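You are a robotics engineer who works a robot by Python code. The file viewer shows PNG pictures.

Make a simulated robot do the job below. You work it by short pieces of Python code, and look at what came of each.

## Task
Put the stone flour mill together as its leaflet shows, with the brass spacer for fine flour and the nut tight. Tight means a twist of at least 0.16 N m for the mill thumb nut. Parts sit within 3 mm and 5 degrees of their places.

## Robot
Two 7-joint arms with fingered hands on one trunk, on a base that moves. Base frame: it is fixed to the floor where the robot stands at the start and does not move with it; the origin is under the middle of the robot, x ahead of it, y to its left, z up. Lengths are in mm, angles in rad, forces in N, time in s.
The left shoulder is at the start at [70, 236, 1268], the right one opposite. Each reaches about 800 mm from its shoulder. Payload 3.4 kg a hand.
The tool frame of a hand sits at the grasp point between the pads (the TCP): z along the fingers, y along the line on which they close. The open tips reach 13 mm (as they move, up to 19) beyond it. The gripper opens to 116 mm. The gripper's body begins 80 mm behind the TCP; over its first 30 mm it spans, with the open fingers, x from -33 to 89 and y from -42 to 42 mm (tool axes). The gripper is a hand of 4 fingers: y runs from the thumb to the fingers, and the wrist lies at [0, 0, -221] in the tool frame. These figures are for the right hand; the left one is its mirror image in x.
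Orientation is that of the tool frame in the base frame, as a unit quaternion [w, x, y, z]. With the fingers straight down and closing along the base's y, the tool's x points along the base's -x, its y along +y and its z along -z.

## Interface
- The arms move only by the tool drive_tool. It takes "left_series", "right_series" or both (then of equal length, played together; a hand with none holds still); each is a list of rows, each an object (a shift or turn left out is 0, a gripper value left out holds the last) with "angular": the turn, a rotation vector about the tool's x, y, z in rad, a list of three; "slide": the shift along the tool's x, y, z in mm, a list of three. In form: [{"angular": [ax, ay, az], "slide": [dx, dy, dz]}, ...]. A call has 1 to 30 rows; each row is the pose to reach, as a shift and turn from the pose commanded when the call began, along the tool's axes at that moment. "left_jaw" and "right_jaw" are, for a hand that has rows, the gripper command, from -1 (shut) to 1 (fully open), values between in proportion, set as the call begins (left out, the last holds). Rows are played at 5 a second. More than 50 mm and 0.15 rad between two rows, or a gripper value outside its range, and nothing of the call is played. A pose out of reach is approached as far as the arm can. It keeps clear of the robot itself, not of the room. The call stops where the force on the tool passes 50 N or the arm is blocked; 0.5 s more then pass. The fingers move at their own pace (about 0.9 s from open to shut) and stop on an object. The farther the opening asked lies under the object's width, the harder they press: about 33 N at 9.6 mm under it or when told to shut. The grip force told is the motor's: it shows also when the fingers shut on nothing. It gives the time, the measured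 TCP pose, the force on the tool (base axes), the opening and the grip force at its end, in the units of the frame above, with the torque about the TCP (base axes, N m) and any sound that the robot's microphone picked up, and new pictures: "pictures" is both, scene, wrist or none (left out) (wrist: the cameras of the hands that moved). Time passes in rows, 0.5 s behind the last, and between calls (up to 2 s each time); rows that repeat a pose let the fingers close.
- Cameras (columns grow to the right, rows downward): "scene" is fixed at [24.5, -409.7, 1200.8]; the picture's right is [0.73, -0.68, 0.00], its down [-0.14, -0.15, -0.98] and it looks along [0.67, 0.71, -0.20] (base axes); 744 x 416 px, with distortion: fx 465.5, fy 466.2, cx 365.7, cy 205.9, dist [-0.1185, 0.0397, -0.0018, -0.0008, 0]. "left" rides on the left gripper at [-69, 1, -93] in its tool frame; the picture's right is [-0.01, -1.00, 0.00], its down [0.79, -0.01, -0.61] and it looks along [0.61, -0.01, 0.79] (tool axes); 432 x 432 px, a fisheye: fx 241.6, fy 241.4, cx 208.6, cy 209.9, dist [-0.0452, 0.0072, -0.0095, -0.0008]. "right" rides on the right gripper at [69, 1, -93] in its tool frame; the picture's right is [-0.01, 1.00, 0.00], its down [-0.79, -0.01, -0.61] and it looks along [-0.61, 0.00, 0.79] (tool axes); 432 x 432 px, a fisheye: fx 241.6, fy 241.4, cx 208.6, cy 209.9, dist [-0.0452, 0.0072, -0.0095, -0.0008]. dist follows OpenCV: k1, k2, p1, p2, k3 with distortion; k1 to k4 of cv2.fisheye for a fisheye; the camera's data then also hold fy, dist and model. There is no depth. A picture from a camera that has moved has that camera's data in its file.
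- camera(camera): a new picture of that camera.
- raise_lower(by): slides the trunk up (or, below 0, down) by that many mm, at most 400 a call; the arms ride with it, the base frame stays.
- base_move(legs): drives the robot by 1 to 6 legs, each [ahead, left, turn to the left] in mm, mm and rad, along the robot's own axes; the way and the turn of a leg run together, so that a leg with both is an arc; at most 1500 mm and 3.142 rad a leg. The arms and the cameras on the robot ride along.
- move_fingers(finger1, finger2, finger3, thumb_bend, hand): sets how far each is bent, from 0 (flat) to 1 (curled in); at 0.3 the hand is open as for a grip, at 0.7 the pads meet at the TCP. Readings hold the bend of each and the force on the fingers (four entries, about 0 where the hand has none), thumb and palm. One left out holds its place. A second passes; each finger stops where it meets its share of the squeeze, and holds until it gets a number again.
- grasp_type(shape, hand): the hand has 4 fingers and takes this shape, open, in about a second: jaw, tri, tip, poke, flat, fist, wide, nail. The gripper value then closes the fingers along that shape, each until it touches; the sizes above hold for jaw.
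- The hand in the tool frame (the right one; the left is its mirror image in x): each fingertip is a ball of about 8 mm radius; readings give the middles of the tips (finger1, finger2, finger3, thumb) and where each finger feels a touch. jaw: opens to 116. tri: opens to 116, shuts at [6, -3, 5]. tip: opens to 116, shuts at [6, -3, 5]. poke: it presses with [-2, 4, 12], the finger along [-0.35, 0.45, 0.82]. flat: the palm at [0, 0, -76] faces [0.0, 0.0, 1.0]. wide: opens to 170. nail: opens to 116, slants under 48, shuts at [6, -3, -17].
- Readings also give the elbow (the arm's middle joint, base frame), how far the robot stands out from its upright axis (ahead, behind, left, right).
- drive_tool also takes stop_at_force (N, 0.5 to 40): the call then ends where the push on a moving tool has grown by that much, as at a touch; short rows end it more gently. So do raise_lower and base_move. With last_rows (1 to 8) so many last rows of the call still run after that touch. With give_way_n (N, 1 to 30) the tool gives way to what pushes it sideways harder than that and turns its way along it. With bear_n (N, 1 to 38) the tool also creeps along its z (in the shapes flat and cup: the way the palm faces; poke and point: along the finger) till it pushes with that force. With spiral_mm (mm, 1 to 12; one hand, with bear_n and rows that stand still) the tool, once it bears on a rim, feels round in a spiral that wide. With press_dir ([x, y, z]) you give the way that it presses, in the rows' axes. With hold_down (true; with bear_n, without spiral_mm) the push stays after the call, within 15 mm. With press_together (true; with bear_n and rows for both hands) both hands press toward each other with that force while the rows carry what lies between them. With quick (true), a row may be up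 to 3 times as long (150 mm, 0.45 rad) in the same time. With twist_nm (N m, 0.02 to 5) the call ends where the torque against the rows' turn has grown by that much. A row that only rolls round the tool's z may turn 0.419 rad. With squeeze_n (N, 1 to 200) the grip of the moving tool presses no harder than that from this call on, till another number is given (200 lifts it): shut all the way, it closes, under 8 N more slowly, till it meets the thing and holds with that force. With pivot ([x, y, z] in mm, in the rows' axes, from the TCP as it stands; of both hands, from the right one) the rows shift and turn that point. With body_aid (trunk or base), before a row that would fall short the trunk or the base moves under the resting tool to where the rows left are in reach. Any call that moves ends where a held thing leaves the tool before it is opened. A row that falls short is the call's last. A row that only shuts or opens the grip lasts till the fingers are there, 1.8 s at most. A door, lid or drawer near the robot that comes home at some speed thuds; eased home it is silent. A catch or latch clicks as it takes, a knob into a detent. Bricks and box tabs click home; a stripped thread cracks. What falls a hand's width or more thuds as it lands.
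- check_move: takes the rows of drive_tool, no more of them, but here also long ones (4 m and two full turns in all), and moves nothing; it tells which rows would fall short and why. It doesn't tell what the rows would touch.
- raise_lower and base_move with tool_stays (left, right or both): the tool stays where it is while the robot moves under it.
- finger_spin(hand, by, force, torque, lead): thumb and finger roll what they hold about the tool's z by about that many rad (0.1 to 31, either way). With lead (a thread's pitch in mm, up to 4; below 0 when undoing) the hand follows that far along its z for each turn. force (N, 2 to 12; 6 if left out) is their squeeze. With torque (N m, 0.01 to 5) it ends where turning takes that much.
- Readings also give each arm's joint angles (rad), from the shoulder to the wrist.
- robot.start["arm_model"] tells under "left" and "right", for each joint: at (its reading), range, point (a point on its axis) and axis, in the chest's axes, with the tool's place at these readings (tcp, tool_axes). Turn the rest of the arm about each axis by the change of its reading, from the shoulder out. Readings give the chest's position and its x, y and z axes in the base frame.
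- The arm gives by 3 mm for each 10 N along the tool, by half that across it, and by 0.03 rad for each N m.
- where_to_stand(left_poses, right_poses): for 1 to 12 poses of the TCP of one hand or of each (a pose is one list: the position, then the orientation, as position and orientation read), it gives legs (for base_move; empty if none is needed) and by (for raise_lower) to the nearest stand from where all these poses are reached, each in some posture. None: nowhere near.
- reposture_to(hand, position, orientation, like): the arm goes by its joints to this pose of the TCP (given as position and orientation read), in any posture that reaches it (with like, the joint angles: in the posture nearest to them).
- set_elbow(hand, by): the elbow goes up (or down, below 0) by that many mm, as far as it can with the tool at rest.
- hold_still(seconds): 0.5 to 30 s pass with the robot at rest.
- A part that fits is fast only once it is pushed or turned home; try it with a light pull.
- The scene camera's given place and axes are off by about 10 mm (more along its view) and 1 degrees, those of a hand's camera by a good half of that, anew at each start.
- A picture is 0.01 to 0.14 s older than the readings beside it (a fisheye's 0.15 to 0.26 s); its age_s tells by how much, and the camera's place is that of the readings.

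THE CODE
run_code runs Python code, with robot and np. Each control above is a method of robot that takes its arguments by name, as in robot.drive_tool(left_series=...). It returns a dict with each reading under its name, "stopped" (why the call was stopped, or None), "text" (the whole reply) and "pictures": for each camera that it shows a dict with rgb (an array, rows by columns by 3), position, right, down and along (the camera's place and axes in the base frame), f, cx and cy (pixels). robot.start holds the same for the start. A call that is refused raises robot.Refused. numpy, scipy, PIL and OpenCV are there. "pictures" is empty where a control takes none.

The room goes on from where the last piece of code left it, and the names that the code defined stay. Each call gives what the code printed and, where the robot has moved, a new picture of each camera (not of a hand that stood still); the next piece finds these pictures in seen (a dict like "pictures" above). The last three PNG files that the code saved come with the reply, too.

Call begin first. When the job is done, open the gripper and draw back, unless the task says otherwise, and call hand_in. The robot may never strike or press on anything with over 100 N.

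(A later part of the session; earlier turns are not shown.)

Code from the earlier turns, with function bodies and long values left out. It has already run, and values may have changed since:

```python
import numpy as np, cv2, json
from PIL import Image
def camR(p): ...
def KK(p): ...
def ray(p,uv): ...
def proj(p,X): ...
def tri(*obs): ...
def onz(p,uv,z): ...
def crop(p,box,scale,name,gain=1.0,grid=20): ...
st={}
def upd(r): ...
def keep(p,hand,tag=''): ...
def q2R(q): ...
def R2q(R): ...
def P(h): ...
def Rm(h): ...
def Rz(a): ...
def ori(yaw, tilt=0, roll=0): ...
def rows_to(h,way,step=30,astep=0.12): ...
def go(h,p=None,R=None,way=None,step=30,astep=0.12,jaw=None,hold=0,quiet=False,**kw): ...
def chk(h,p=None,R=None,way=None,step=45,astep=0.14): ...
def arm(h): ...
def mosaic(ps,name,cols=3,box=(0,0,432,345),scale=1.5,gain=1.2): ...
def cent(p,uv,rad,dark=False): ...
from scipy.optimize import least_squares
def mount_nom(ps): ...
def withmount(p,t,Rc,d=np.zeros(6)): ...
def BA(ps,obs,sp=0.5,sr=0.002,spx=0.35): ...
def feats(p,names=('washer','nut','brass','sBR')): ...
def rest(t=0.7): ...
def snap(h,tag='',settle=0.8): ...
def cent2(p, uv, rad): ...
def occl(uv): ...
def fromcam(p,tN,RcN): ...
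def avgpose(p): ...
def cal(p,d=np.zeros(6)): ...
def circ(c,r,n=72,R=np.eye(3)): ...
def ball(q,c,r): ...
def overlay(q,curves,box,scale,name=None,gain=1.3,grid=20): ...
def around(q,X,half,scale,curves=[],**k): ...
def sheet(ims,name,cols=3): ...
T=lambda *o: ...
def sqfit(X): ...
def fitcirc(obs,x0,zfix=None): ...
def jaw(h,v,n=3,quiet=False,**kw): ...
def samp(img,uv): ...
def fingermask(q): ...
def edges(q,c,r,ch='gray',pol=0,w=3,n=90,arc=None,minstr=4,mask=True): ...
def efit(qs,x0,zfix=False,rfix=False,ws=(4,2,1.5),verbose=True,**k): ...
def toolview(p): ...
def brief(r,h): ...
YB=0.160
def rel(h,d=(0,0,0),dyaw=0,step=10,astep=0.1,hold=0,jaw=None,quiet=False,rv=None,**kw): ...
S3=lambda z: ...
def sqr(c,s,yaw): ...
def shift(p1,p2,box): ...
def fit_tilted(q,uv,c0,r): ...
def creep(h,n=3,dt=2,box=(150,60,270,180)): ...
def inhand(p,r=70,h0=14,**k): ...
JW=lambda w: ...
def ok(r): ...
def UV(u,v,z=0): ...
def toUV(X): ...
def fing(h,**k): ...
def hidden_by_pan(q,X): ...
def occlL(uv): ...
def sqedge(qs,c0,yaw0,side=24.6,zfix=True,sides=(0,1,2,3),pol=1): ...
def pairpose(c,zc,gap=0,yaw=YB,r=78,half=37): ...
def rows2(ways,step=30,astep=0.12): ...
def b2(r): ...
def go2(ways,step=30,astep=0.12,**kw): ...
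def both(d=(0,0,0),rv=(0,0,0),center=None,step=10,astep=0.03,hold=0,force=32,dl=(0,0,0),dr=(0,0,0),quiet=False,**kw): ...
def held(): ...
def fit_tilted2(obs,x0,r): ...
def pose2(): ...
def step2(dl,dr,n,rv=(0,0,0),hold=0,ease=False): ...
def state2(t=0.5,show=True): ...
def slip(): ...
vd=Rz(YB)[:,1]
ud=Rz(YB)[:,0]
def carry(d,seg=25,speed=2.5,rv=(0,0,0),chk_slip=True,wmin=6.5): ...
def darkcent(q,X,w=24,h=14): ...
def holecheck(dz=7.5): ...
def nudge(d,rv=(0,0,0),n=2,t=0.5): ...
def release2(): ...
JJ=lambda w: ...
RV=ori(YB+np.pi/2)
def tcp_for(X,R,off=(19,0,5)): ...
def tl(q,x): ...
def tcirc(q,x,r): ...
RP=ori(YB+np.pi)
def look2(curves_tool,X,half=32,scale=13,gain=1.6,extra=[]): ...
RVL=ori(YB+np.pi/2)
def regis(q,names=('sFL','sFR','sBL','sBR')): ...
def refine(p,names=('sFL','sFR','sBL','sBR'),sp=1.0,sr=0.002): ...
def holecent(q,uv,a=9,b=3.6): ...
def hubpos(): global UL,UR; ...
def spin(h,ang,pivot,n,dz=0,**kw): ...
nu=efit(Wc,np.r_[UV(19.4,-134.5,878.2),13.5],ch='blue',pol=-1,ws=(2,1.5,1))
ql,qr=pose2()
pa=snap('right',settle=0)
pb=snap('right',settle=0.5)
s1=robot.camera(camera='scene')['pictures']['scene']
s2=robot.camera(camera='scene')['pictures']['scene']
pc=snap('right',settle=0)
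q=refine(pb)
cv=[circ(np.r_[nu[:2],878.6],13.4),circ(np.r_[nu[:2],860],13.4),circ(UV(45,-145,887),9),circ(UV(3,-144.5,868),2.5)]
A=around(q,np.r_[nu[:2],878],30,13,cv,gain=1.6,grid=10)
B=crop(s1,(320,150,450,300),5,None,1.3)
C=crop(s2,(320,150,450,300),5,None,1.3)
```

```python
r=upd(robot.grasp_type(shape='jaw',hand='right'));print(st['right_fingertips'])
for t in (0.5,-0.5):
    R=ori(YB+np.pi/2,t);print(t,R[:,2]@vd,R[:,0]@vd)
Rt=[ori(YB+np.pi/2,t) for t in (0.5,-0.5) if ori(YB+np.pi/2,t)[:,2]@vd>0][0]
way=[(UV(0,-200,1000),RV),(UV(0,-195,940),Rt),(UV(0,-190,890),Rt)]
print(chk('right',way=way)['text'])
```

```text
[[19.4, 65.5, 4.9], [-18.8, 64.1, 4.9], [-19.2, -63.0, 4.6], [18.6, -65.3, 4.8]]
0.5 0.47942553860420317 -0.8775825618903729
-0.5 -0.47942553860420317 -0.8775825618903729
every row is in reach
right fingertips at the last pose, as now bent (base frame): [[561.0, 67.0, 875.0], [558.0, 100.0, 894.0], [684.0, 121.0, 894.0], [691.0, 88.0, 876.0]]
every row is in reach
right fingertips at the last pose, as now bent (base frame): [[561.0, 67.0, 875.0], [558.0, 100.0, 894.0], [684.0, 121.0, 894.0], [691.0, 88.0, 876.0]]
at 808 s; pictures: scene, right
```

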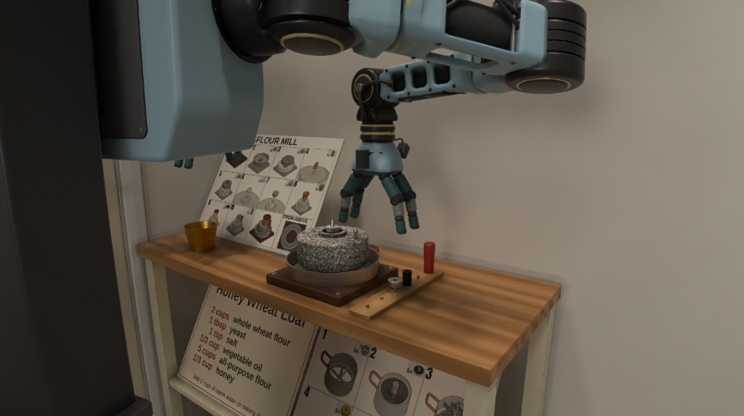

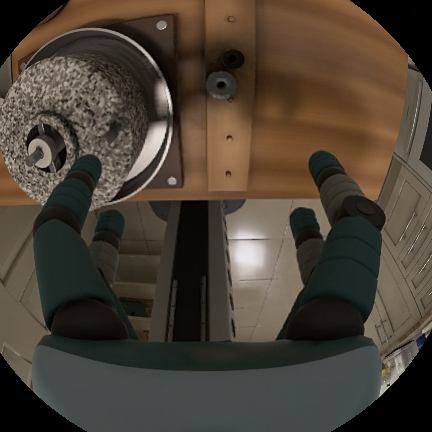

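```python
r=go('right',way=[(UV(0,-200,1000),RV)],step=25)
r=go('right',way=[(UV(10,-200,940),Rt),(UV(10,-195,885),Rt)],step=15,stop_at_force=6)
p=snap('right');q=refine(p);print(toUV(q['position']))
N0=nu[:2]
cv=[circ(np.r_[N0,878.6],13.4),circ(np.r_[N0,860],13.4),circ(UV(45,-145,887),9),circ(UV(3,-144.5,868),2.5)]
A=around(q,np.r_[N0,870],45,9,cv,gain=1.6,grid=10);B=around(q,np.r_[N0,870],45,9,[],gain=1.6,grid=10)
sheet([A,B],'a.png',2);Image.fromarray(cv2.resize(p['rgb'],None,fx=2,fy=2)).save('c.png');qs1=q
```

```text
right t 811.5 p [626.0, 81.4, 999.1] yaw 1.731 z [ 0.001  0.002 -1.   ] F [-0.7, -1.0, 0.2] T [-0.02, -0.02, 0.01] w 116.0 g 0.0
right t 816.6 p [634.8, 89.3, 884.3] yaw 1.734 z [-0.077  0.467 -0.881] F [-0.1, 0.8, 0.5] T [0.0, 0.0, 0.02] w 116.0 g 0.1
[  10.4 -302.5  939.2]
at 817 s; pictures: scene, right, a.png, c.png
```

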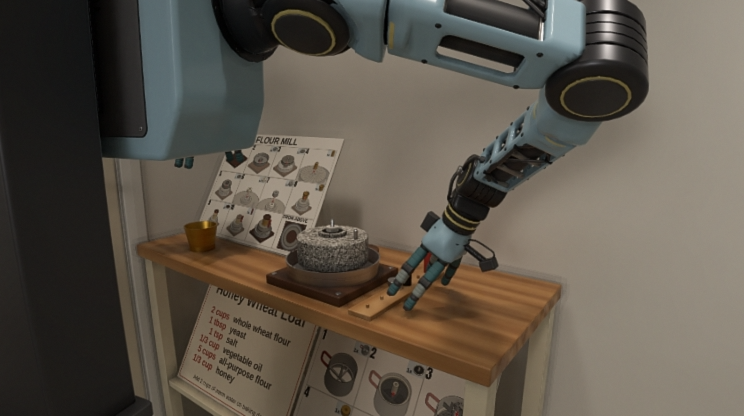

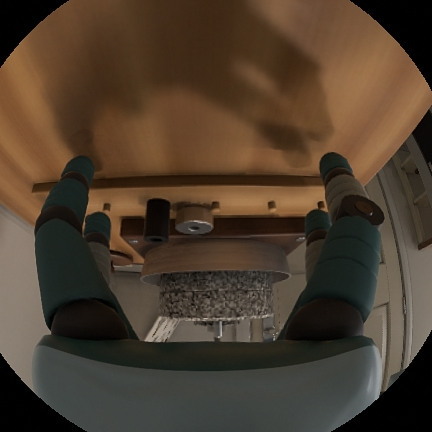

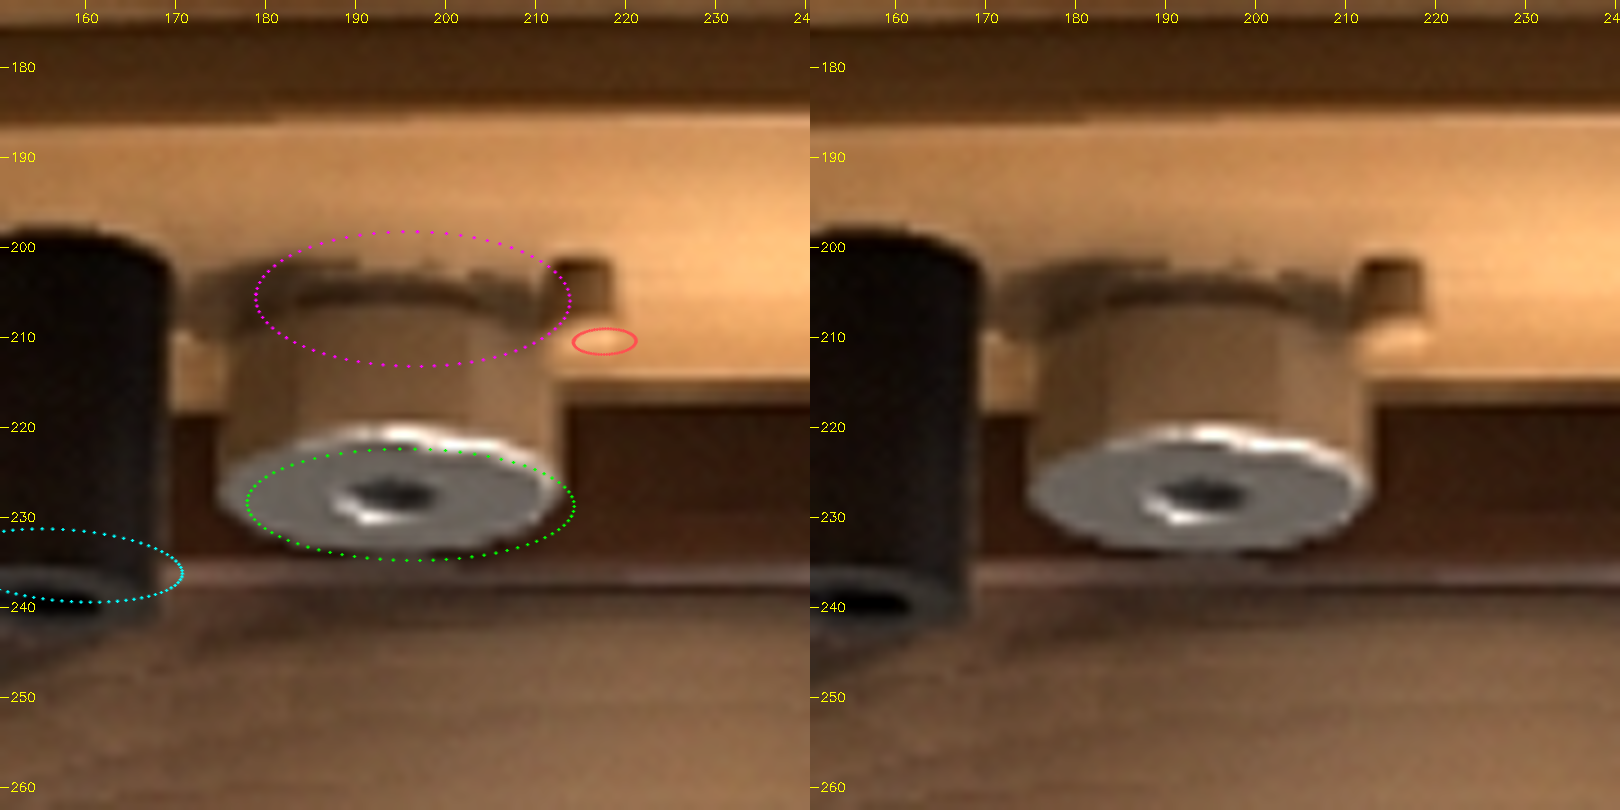

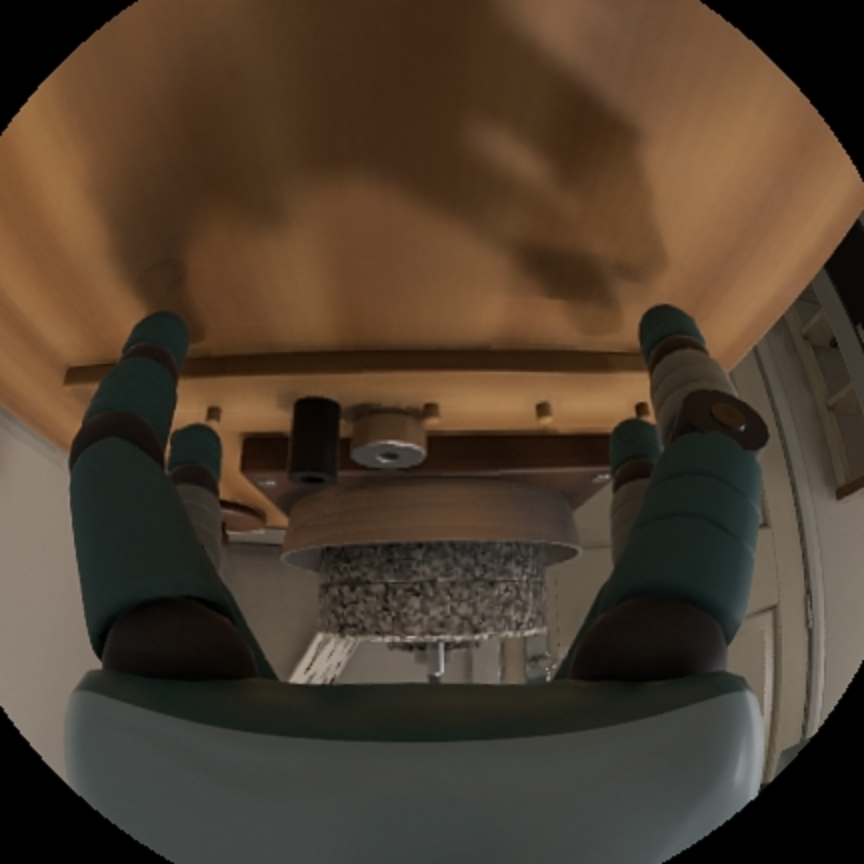

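```python
r=go('right',way=[(UV(10,-200,940),Rt),(UV(0,-200,1000),RV)],step=20)
RN=ori(YB+np.pi+np.radians(142))
r=jaw('right',JJ(38),n=1,quiet=True)
w1=[(UV(10,-180,1010),ori(YB+np.pi/2+a)) for a in (1.0,2.0,3.0)]
print(chk('right',way=w1+[(UV(33.9,-146.7,1010),RN),(UV(33.9,-146.7,880),RN)])['text'] if False else '')
r=go('right',way=w1,astep=0.14)
print(chk('right',way=[(UV(33.9,-146.7,1010),RN),(UV(33.9,-146.7,880),RN)])['text'])
r=fing('right',finger2=0,finger3=0);rest(1)
for b in (0.57,0.62,0.66,0.7):
    r=fing('right',finger1=b,thumb_bend=b);rest(0.6);print(b,st['right_fingertips'],st['right_bend'])
print(st['right_joint angles'],st["right joints allow a turn about the tool's z of"])
```

```text
right t 820.3 p [625.4, 83.5, 999.3] yaw 1.728 z [ 0.001  0.007 -1.   ] F [-0.4, -0.4, -0.6] T [0.02, -0.01, 0.03] w 116.0 g 0.1

right t 827.8 p [631.2, 105.2, 1011.4] yaw -1.555 z [ 0.    -0.003 -1.   ] F [0.5, 0.3, -0.7] T [-0.04, -0.02, -0.01] w 36.7 g 0.2
every row is in reach
right fingertips at the last pose, as now bent (base frame): [[647.0, 174.0, 875.0], [681.0, 156.0, 875.0], [655.0, 108.0, 875.0], [621.0, 126.0, 875.0]]
every row is in reach
right fingertips at the last pose, as now bent (base frame): [[647.0, 174.0, 875.0], [681.0, 156.0, 875.0], [655.0, 108.0, 875.0], [621.0, 126.0, 875.0]]
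None tips [[19.2, 27.1, 5.1], [-18.7, 77.3, -2.7], [-18.6, -77.8, -3.6], [19.5, -26.8, 5.4]] bend [0.57, 0.18, 0.18, 0.57] ff [0.0, 0.1, 0.0, 0.0, 0.0, 0.0]
None tips [[19.4, 28.4, 4.6], [-18.7, 92.3, -10.1], [-18.5, -92.3, -10.4], [19.1, -28.2, 5.1]] bend [0.56, 0.0, 0.0, 0.56] ff [0.0, 0.0, 0.0, 0.0, 0.0, 0.0]
0.57 [[19.4, 28.4, 4.6], [-18.7, 92.3, -10.1], [-18.5, -92.3, -10.4], [19.1, -28.2, 5.1]] [0.56, 0.0, 0.0, 0.56]
None tips [[19.3, 19.9, 4.7], [-18.7, 92.3, -10.1], [-18.5, -92.3, -10.4], [19.0, -19.3, 5.3]] bend [0.62, 0.0, 0.0, 0.62] ff [0.1, 0.0, 0.1, 0.0, 0.1, 0.0]
0.62 [[19.3, 19.9, 4.7], [-18.7, 92.3, -10.1], [-18.5, -92.3, -10.4], [19.0, -19.3, 5.3]] [0.62, 0.0, 0.0, 0.62]
None tips [[19.8, 13.6, 4.7], [-18.7, 92.3, -10.1], [-18.5, -92.3, -10.4], [19.5, -13.4, 4.7]] bend [0.66, 0.0, 0.0, 0.66] ff [0.0, 0.0, 0.1, 0.0, 0.0, 0.1]
0.66 [[19.8, 13.6, 4.7], [-18.7, 92.3, -10.1], [-18.5, -92.3, -10.4], [19.5, -13.4, 4.7]] [0.66, 0.0, 0.0, 0.66]
None tips [[18.9, 8.2, 4.4], [-18.7, 92.3, -10.1], [-18.5, -92.3, -10.4], [18.8, -7.7, 5.2]] bend [0.7, 0.0, 0.0, 0.7] ff [0.1, 0.0, 0.0, 0.0, 0.0, 0.1]
0.7 [[18.9, 8.2, 4.4], [-18.7, 92.3, -10.1], [-18.5, -92.3, -10.4], [18.8, -7.7, 5.2]] [0.7, 0.0, 0.0, 0.7]
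[1.407, 1.086, -1.613, 2.051, -1.73, 1.443, -1.782] [4.712, -1.222]
at 836 s; pictures: scene, right
```

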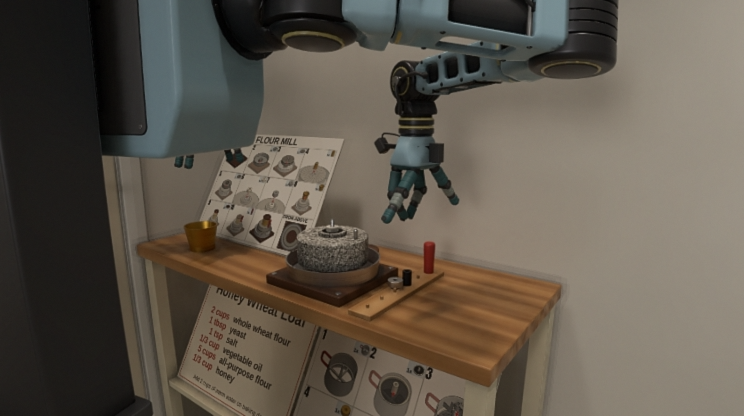

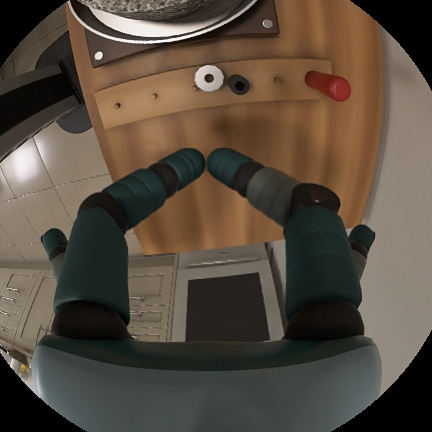

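```python
r=fing('right',finger1=0.585,thumb_bend=0.585)
tg=tcp_for(np.r_[nu[:2],925],RN)
r=go('right',way=[(np.r_[tg[:2],1000],RN),(tg,RN)],step=12,stop_at_force=4)
p=snap('right');q=cal(p)
x=efit([q],list(nu[:2])+[878,4.3],zfix=True,ch='gray',ws=(3,1.5,1));print(toUV(x[:3]))
x2=efit([q],list(nu[:2])+[878,13.2],zfix=True,ch='blue',ws=(3,1.5,1));print(toUV(x2[:3]))
tips=[tl(q,t) for t in st['right_fingertips']]
cv=[circ(np.r_[nu[:2],878],13.4),circ(UV(45,-145,890),9),circ(UV(3,-144.5,868),2.5),circ(np.r_[tips[0][:2],875],8),circ(np.r_[tips[3][:2],875],8)]
A=around(q,np.r_[nu[:2],878],75,6,cv,gain=1.5,grid=10);Image.fromarray(A).save('a.png')
print(st['right_joint angles'],st["right joints allow a turn about the tool's z of"])
```

```text
None tips [[20.1, 24.8, 5.0], [-18.7, 92.3, -10.1], [-18.5, -92.3, -10.4], [18.8, -24.5, 4.5]] bend [0.58, 0.0, 0.0, 0.59] ff [0.1, 0.0, 0.0, 0.0, 0.0, 0.0]
right t 842.4 p [649.2, 141.6, 929.9] yaw -0.499 z [ 0.002  0.001 -1.   ] F [-0.4, 0.0, -0.2] T [0.0, -0.03, 0.02] w 35.5 g 0.0
[633.67 150.89 878.     4.24] mad 0.13 [90]
[  18.8 -134.6  878. ]
[633.45 151.08 878.    13.33] mad 0.20 [90]
[  18.6 -134.4  878. ]
[1.299, 0.883, -1.71, 1.806, -1.834, 1.271, -2.838] [5.934, -0.175]
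at 843 s; pictures: scene, right, a.png
```

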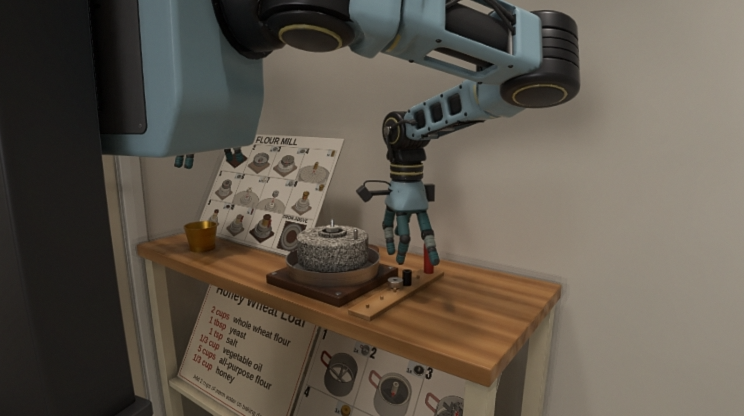

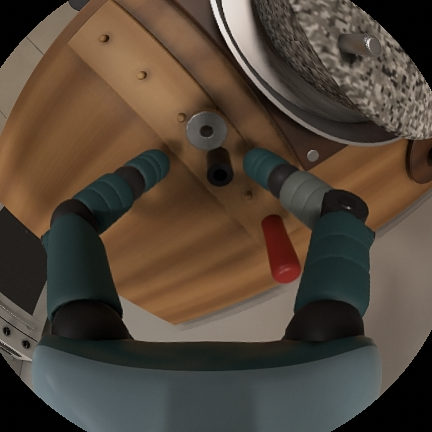

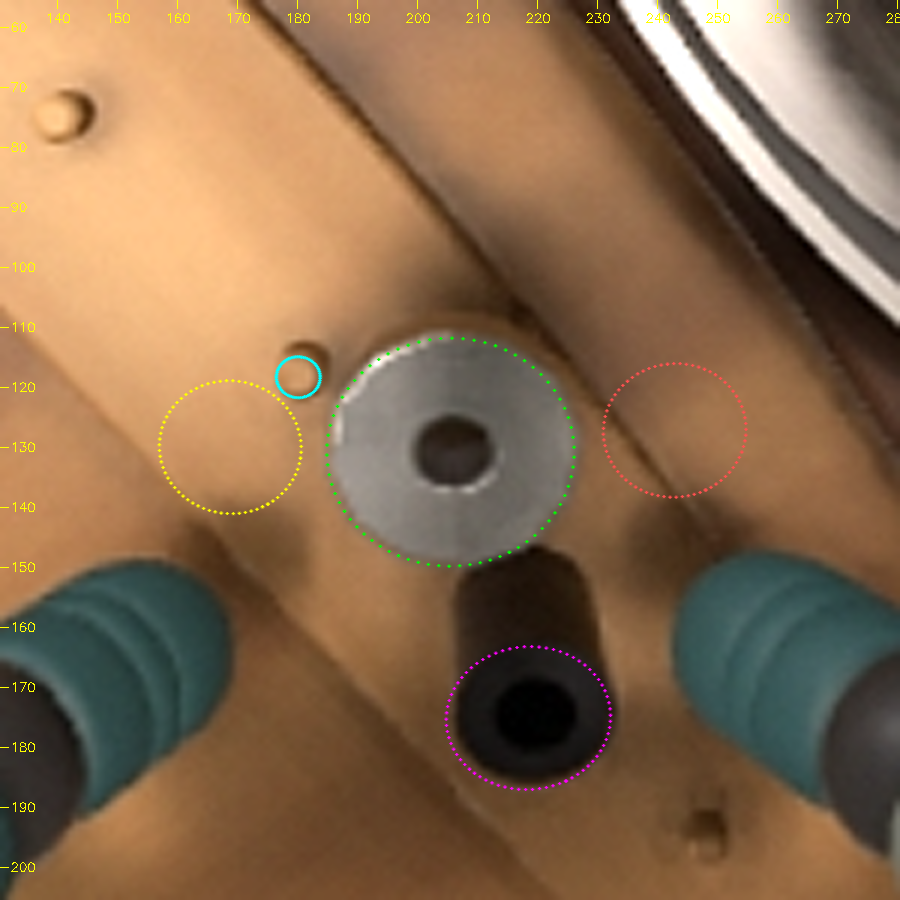

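```python
NU=(x[:2]+x2[:2])/2
tg=tcp_for(np.r_[NU,890],RN)
r=go('right',tg,RN,step=4,stop_at_force=2.5)
if not r['stopped']:
    r=rel('right',tcp_for(np.r_[NU,874],RN)-tg,step=1.3,stop_at_force=2)
p=snap('right');q=cal(p)
x=efit([q],list(NU)+[878,4.3],zfix=True,ch='gray',ws=(3,1.5,1));print(toUV(x[:3]),q['R'].T@(x[:3]-q['tcp']))
print(st['right_finger forces'],st['right_mean force'])
A=around(q,np.r_[nu[:2],878],75,6,[circ(np.r_[NU,878],13.4)],gain=1.5,grid=10);Image.fromarray(A).save('a.png')
```

```text
right t 845.4 p [650.7, 141.2, 895.2] yaw -0.499 z [ 0.002  0.001 -1.   ] F [-0.4, -0.3, -0.1] T [0.0, 0.0, 0.02] w 35.5 g 0.0
right t 849.0 p [651.9, 141.1, 879.4] yaw -0.499 z [ 0.002  0.001 -1.   ] F [-0.4, -1.0, 0.0] T [0.0, -0.01, -0.02] w 35.5 g 0.1
[634.47 151.14 878.     4.28] mad 0.06 [90]
[  19.6 -134.5  878. ] [19.84586489  0.44202309  1.31348401]
[0.0, 0.1, 0.0, 0.1, 0.0, 0.0] [-0.3, 0.33, 0.49]
at 850 s; pictures: scene, right, a.png
```

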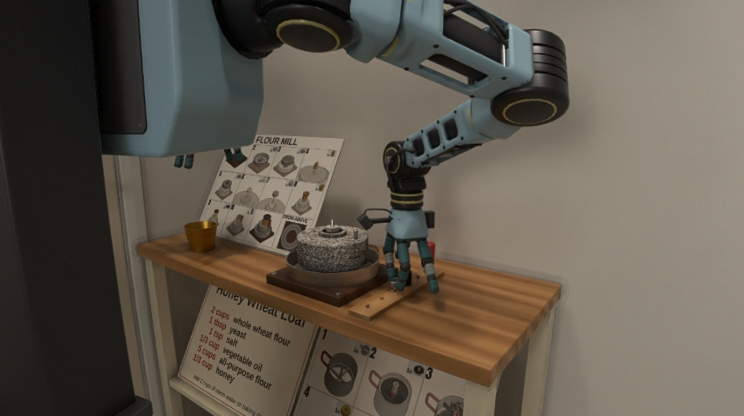

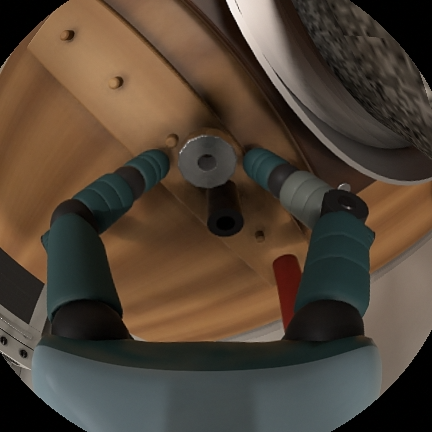

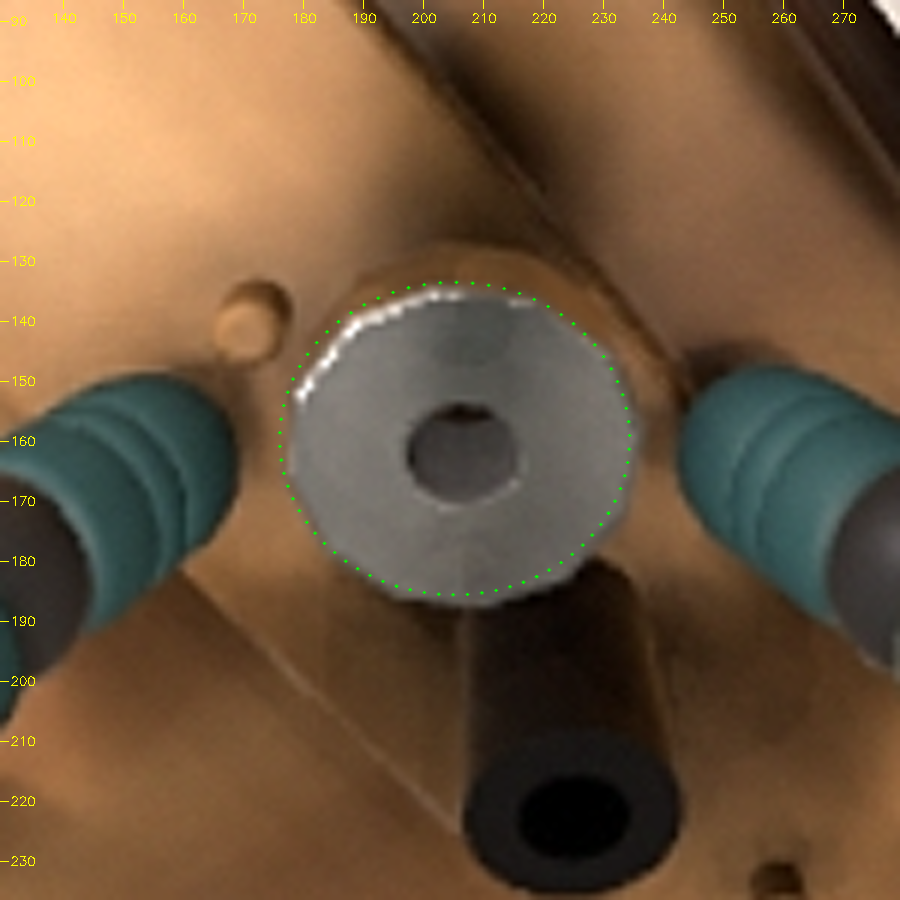

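```python
R=Rm('right')
r=rel('right',0.5*R[:,0]+np.array([0,0,-1.0]),step=0.6,stop_at_force=2,squeeze_n=14)
r=fing('right',finger1=0.7,thumb_bend=0.7);rest(0.8)
print(st['right_fingertips'],st['right_touch'],st['right_finger forces'],st['right_mean force'],st['right_finger_force'])
p1=snap('right',settle=0)
r=rel('right',[0,0,12],step=2.5,stop_at_force=4)
p=snap('right')
print(st['right_fingertips'],st['right_touch'],st['right_finger forces'],st['right_mean force'],st['right_finger_force'])
sheet([crop(x,(150,110,270,230),6.5,None,1.5) for x in (p1,p)],'a.png',2)
```

```text
right t 850.4 p [652.2, 140.9, 879.6] yaw -0.499 z [ 0.002  0.001 -1.   ] F [0.0, 0.2, -0.5] T [0.01, 0.03, -0.01] w 35.5 g 0.0
None tips [[18.7, 33.3, 9.0], [-19.2, 95.7, -14.0], [-18.8, -95.4, -14.4], [18.8, -6.1, 3.7]] bend [0.52, 0.0, 0.0, 0.72] ff [7.2, 0.1, 0.1, 0.0, 8.7, 0.0]
[[18.7, 33.3, 9.0], [-19.2, 95.7, -14.0], [-18.8, -95.4, -14.4], [18.7, -6.2, 2.7]] [[19.3, 28.1, 5.5], None, None, [18.6, 0.1, 4.8]] [7.3, 0.1, 0.1, 0.1, 8.4, 0.1] [-0.36, -0.66, 1.98] 8.1
right t 854.3 p [650.4, 139.9, 890.8] yaw -0.509 z [-0.003 -0.003 -1.   ] F [-0.4, 0.2, -1.1] T [-0.01, 0.0, 0.02] w 24.2 g 7.7
[[18.7, 33.3, 9.0], [-19.2, 95.7, -14.0], [-18.8, -95.4, -14.4], [19.0, -5.1, 2.9]] [[19.6, 28.3, 7.5], None, None, [17.9, -0.3, 5.2]] [7.6, 0.0, 0.1, 0.0, 7.5, 0.0] [0.19, -0.14, -0.57] 8.0
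at 855 s; pictures: scene, right, a.png
```

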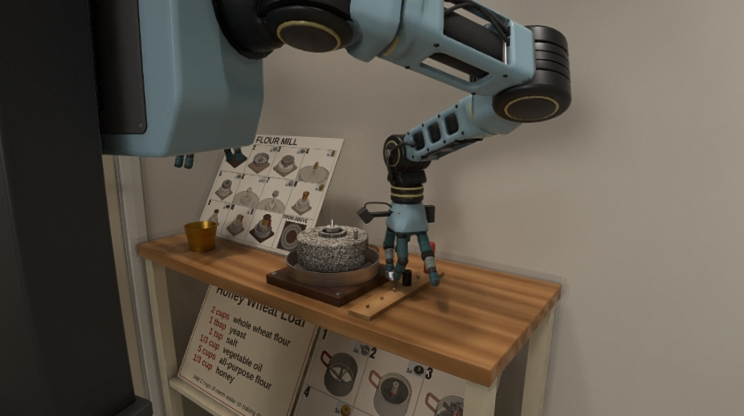

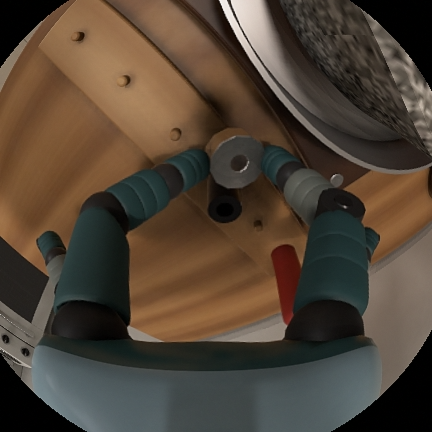

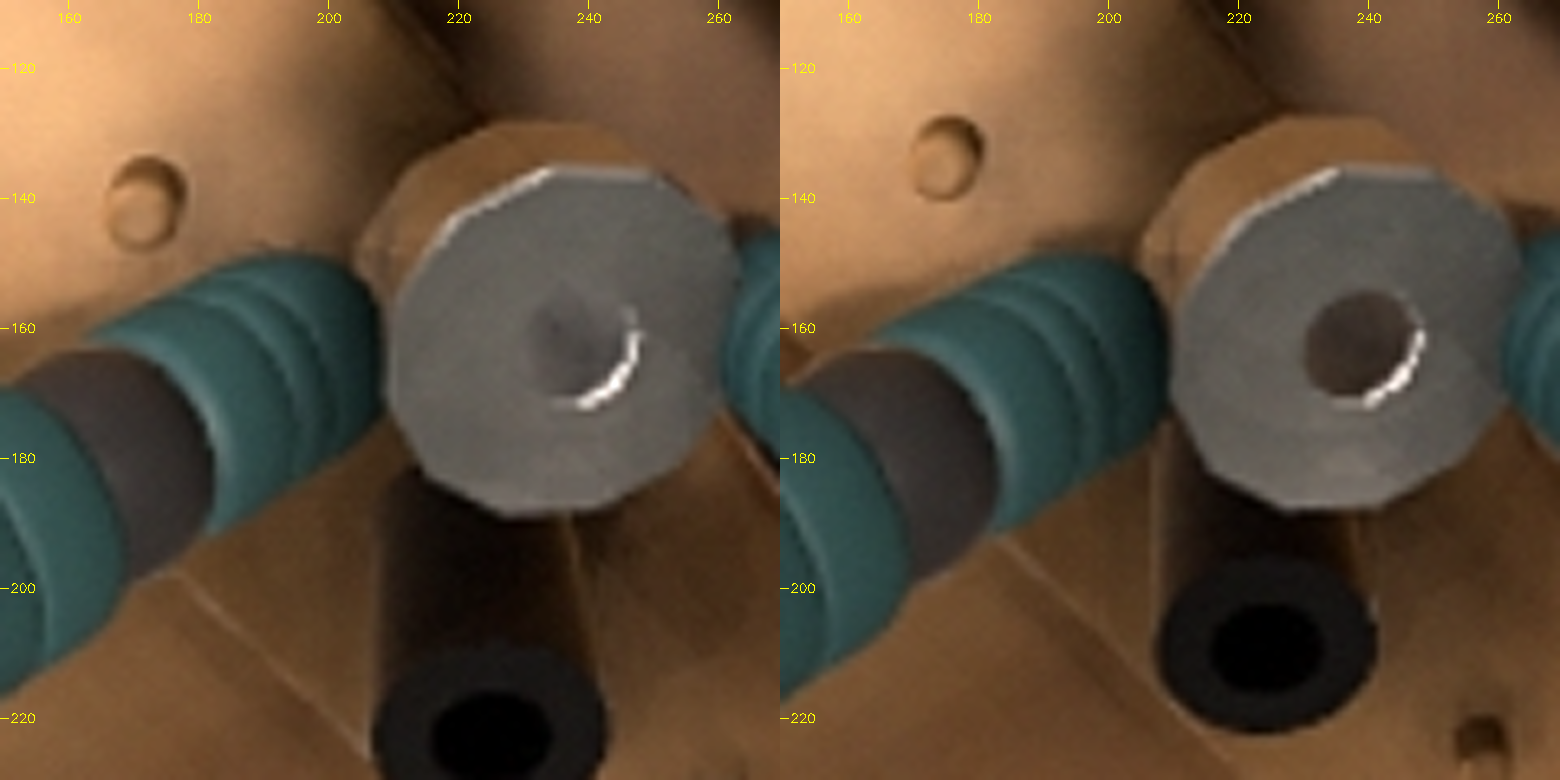

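```python
r=rel('right',[0,0,32],step=4,stop_at_force=4)
RM=ori(YB+np.pi+np.radians(90))
NT=(19,14,5)
print(chk('right',way=[(tcp_for(UV(-10,-235,915),RM,NT),RM),(tcp_for(UV(-10,-235,865),RM,NT),RM)])['text'])
r=go('right',way=[(P('right')-40*vd-15*ud,RN),(tcp_for(UV(-10,-235,915),RM,NT),RM)],step=10,astep=0.06)
p=snap('right');q=cal(p)
print(st['right_fingertips'],st['right_touch'],st['right_finger forces'],st['right_mean force'],st['right_finger_force'])
sheet([crop(x,(170,100,290,220),6.5,None,1.5) for x in (p1,p)],'a.png',2)
```

```text
right t 857.2 p [650.8, 142.1, 922.9] yaw -0.509 z [-0.004 -0.001 -1.   ] F [-0.6, 0.0, -0.5] T [-0.02, 0.01, 0.0] w 24.2 g 8.1
every row is in reach
right fingertips at the last pose, as now bent (base frame): [[641.0, 50.0, 860.0], [708.0, 22.0, 884.0], [521.0, -9.0, 883.0], [604.0, 43.0, 866.0]]
every row is in reach
right fingertips at the last pose, as now bent (base frame): [[641.0, 50.0, 860.0], [708.0, 22.0, 884.0], [521.0, -9.0, 883.0], [604.0, 43.0, 866.0]]
right t 862.1 p [611.6, 25.7, 919.8] yaw -1.405 z [-0.     0.003 -1.   ] F [0.2, 0.0, -0.7] T [-0.01, 0.01, 0.0] w 24.2 g 7.5
[[18.7, 33.3, 9.0], [-19.2, 95.7, -14.0], [-18.8, -95.4, -14.4], [19.0, -5.1, 2.9]] [[19.8, 27.8, 7.0], None, None, [17.3, 0.0, 5.0]] [7.6, 0.0, 0.1, 0.0, 7.5, 0.0] [-0.08, 0.02, -0.57] 7.8
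at 863 s; pictures: scene, right, a.png
```

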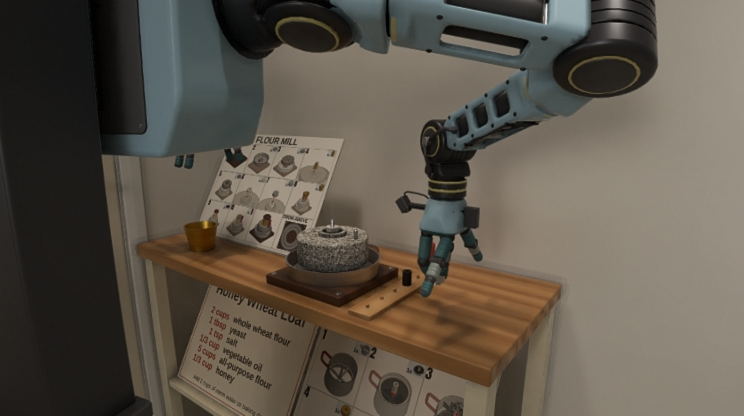

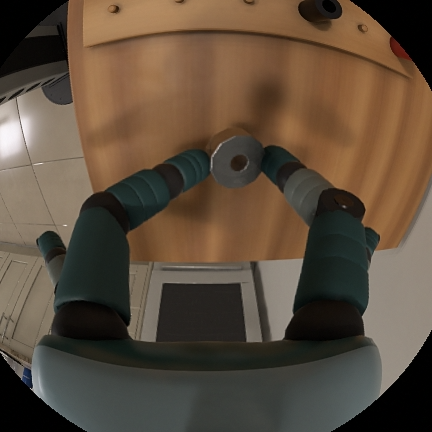

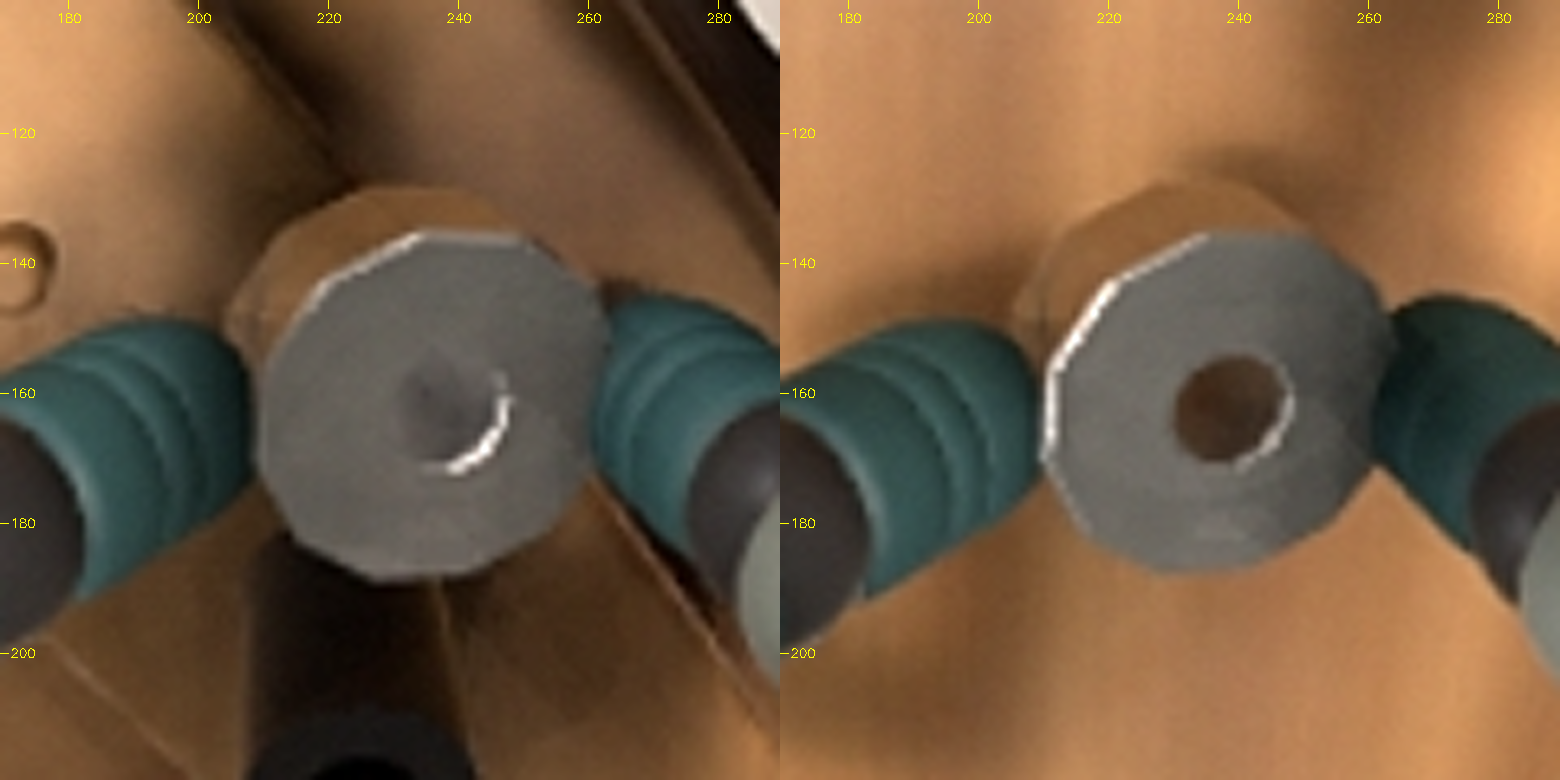

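```python
from scipy.spatial.transform import Rotation as Rot
def px(X,Y,x0=170,y0=100,s=6.5,ox=780): return np.array([x0+(X-ox)/s-0.5,y0+Y/s-0.5])
top=[px(1208,233),px(1116,281),px(1052,362),px(1040,460)];bot=[px(1170,178),px(1083,222),px(1020,298)]
hole=px(1233,408)
def model(y):
    c=y[:3];R=Rot.from_rotvec([y[3],y[4],0]).as_matrix()
    V=lambda k,dz: tl(q,c+R@np.array([13.7*np.cos(y[5]-k*np.pi/6),13.7*np.sin(y[5]-k*np.pi/6),dz]))
    return c,R,V
def res(y):
    c,R,V=model(y)
    return np.r_[np.concatenate([proj(q,V(k,0.4))-top[k] for k in range(4)]),np.concatenate([proj(q,V(k,12))-bot[k] for k in range(3)]),proj(q,tl(q,c))-hole]
so=least_squares(res,[19,14,1,0,0,0]);print(so.x.round(3),np.abs(so.fun).max())
c,Rn,V=model(so.x)
cv=[np.array([V(k,0.4) for k in range(13)]),np.array([V(k,12) for k in range(13)])]
Image.fromarray(overlay(q,cv,(190,110,290,210),8,gain=1.5)).save('a.png')
```

```text
[20.598 15.32  -1.296  0.16   0.018 -0.171] 0.9435101426952315
at 863 s; pictures: a.png
```

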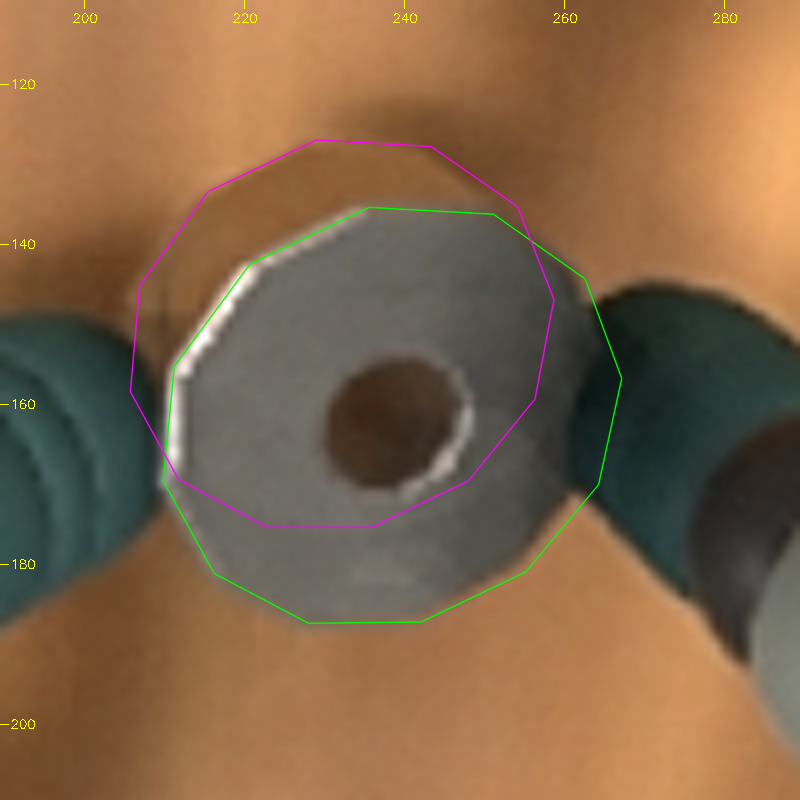

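```python
R2=RM@Rn.T;NB=c+Rn@np.array([0,0,18.0])
tg=tcp_for(UV(-10,-235,858),R2,NB)
print([ (tg+R2@np.array(t)).round(0) for t in st['right_fingertips']])
r=go('right',tg,R2,step=6,astep=0.03)
r=rel('right',[0,0,-12],step=1.0,stop_at_force=2.0)
print(tl({'tcp':P('right'),'R':Rm('right')},NB),st['right_finger forces'],st['right_touch'])
p=snap('right')
Image.fromarray(crop(p,(170,100,290,220),6.5,None,1.5)).save('a.png')
```

```text
[array([641.,  48., 869.]), array([704.,  21., 902.]), array([518.,  -9., 872.]), array([602.,  42., 869.])]
right t 865.1 p [608.9, 24.7, 872.2] yaw -1.408 z [ 0.166  0.005 -0.986] F [-0.1, 0.5, -1.4] T [-0.04, -0.04, 0.02] w 24.1 g 7.4
right t 867.3 p [609.5, 23.9, 866.7] yaw -1.408 z [ 0.166  0.005 -0.986] F [-0.5, 1.1, 0.4] T [0.0, -0.02, 0.0] w 24.1 g 8.0
   >> stopped in row 9 (right hand): the force on the tool changed by as much as was asked; the commanded pose now lies on the row's line, as far along as the tool got
[621.04824128  46.6222192  852.05901866] [7.5, 0.1, 0.1, 0.0, 7.8, 0.1] [[18.9, 28.4, 7.7], None, None, [17.5, 1.0, 5.9]]
at 868 s; pictures: scene, right, a.png
```

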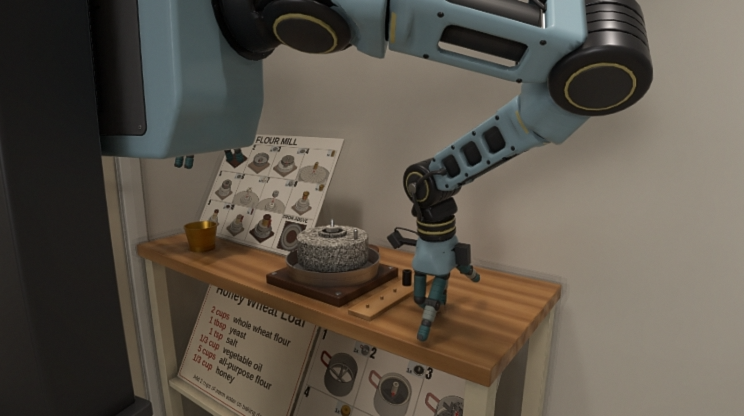

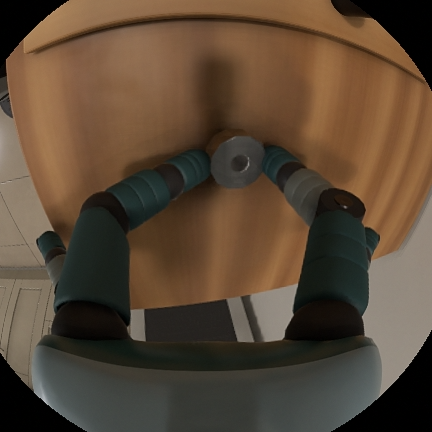

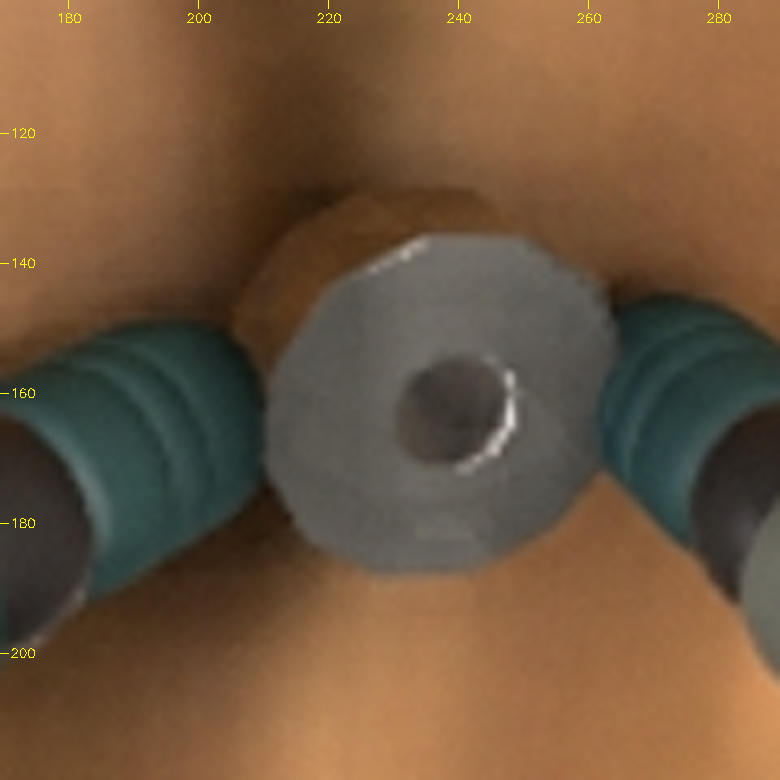

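```python
print(st['right_mean force'])
for i in range(3):
    if st['right_mean force'][2]>0.6: break
    r=rel('right',[0,0,-1.0],step=0.5,hold=3);print(st['right_finger forces'])
print(st['right_mean force'])
if st['right_mean force'][2]>0.3:
    r=fing('right',finger1=0.46,thumb_bend=0.62);rest(0.5)
    r=rel('right',[0,0,35],step=5,stop_at_force=4)
p=snap('right');q=cal(p)
Image.fromarray(cv2.resize(p['rgb'],None,fx=2,fy=2)).save('a.png')
```

```text
[-0.49, -0.26, 0.6]
right t 869.2 p [609.3, 24.4, 866.1] yaw -1.409 z [ 0.169  0.008 -0.986] F [-0.4, -0.42, 2.21] T [0.07, -0.04, 0.02] w 24.0 g 8.0
[7.3, 0.0, 0.0, 0.1, 8.0, 0.0]
[-0.4, -0.42, 2.21]
None tips [[18.9, 44.3, 5.6], [-19.2, 95.7, -14.0], [-18.8, -95.4, -14.4], [19.9, -21.3, 5.3]] bend [0.44, 0.0, 0.0, 0.61] ff [0.0, 0.0, 0.0, 0.1, 8.6, 0.1]
right t 873.0 p [609.9, 24.2, 900.1] yaw -1.408 z [ 0.166  0.005 -0.986] F [-0.2, -0.5, -0.5] T [0.01, 0.01, 0.0] w 47.6 g 0.0
at 874 s; pictures: scene, right, a.png
```

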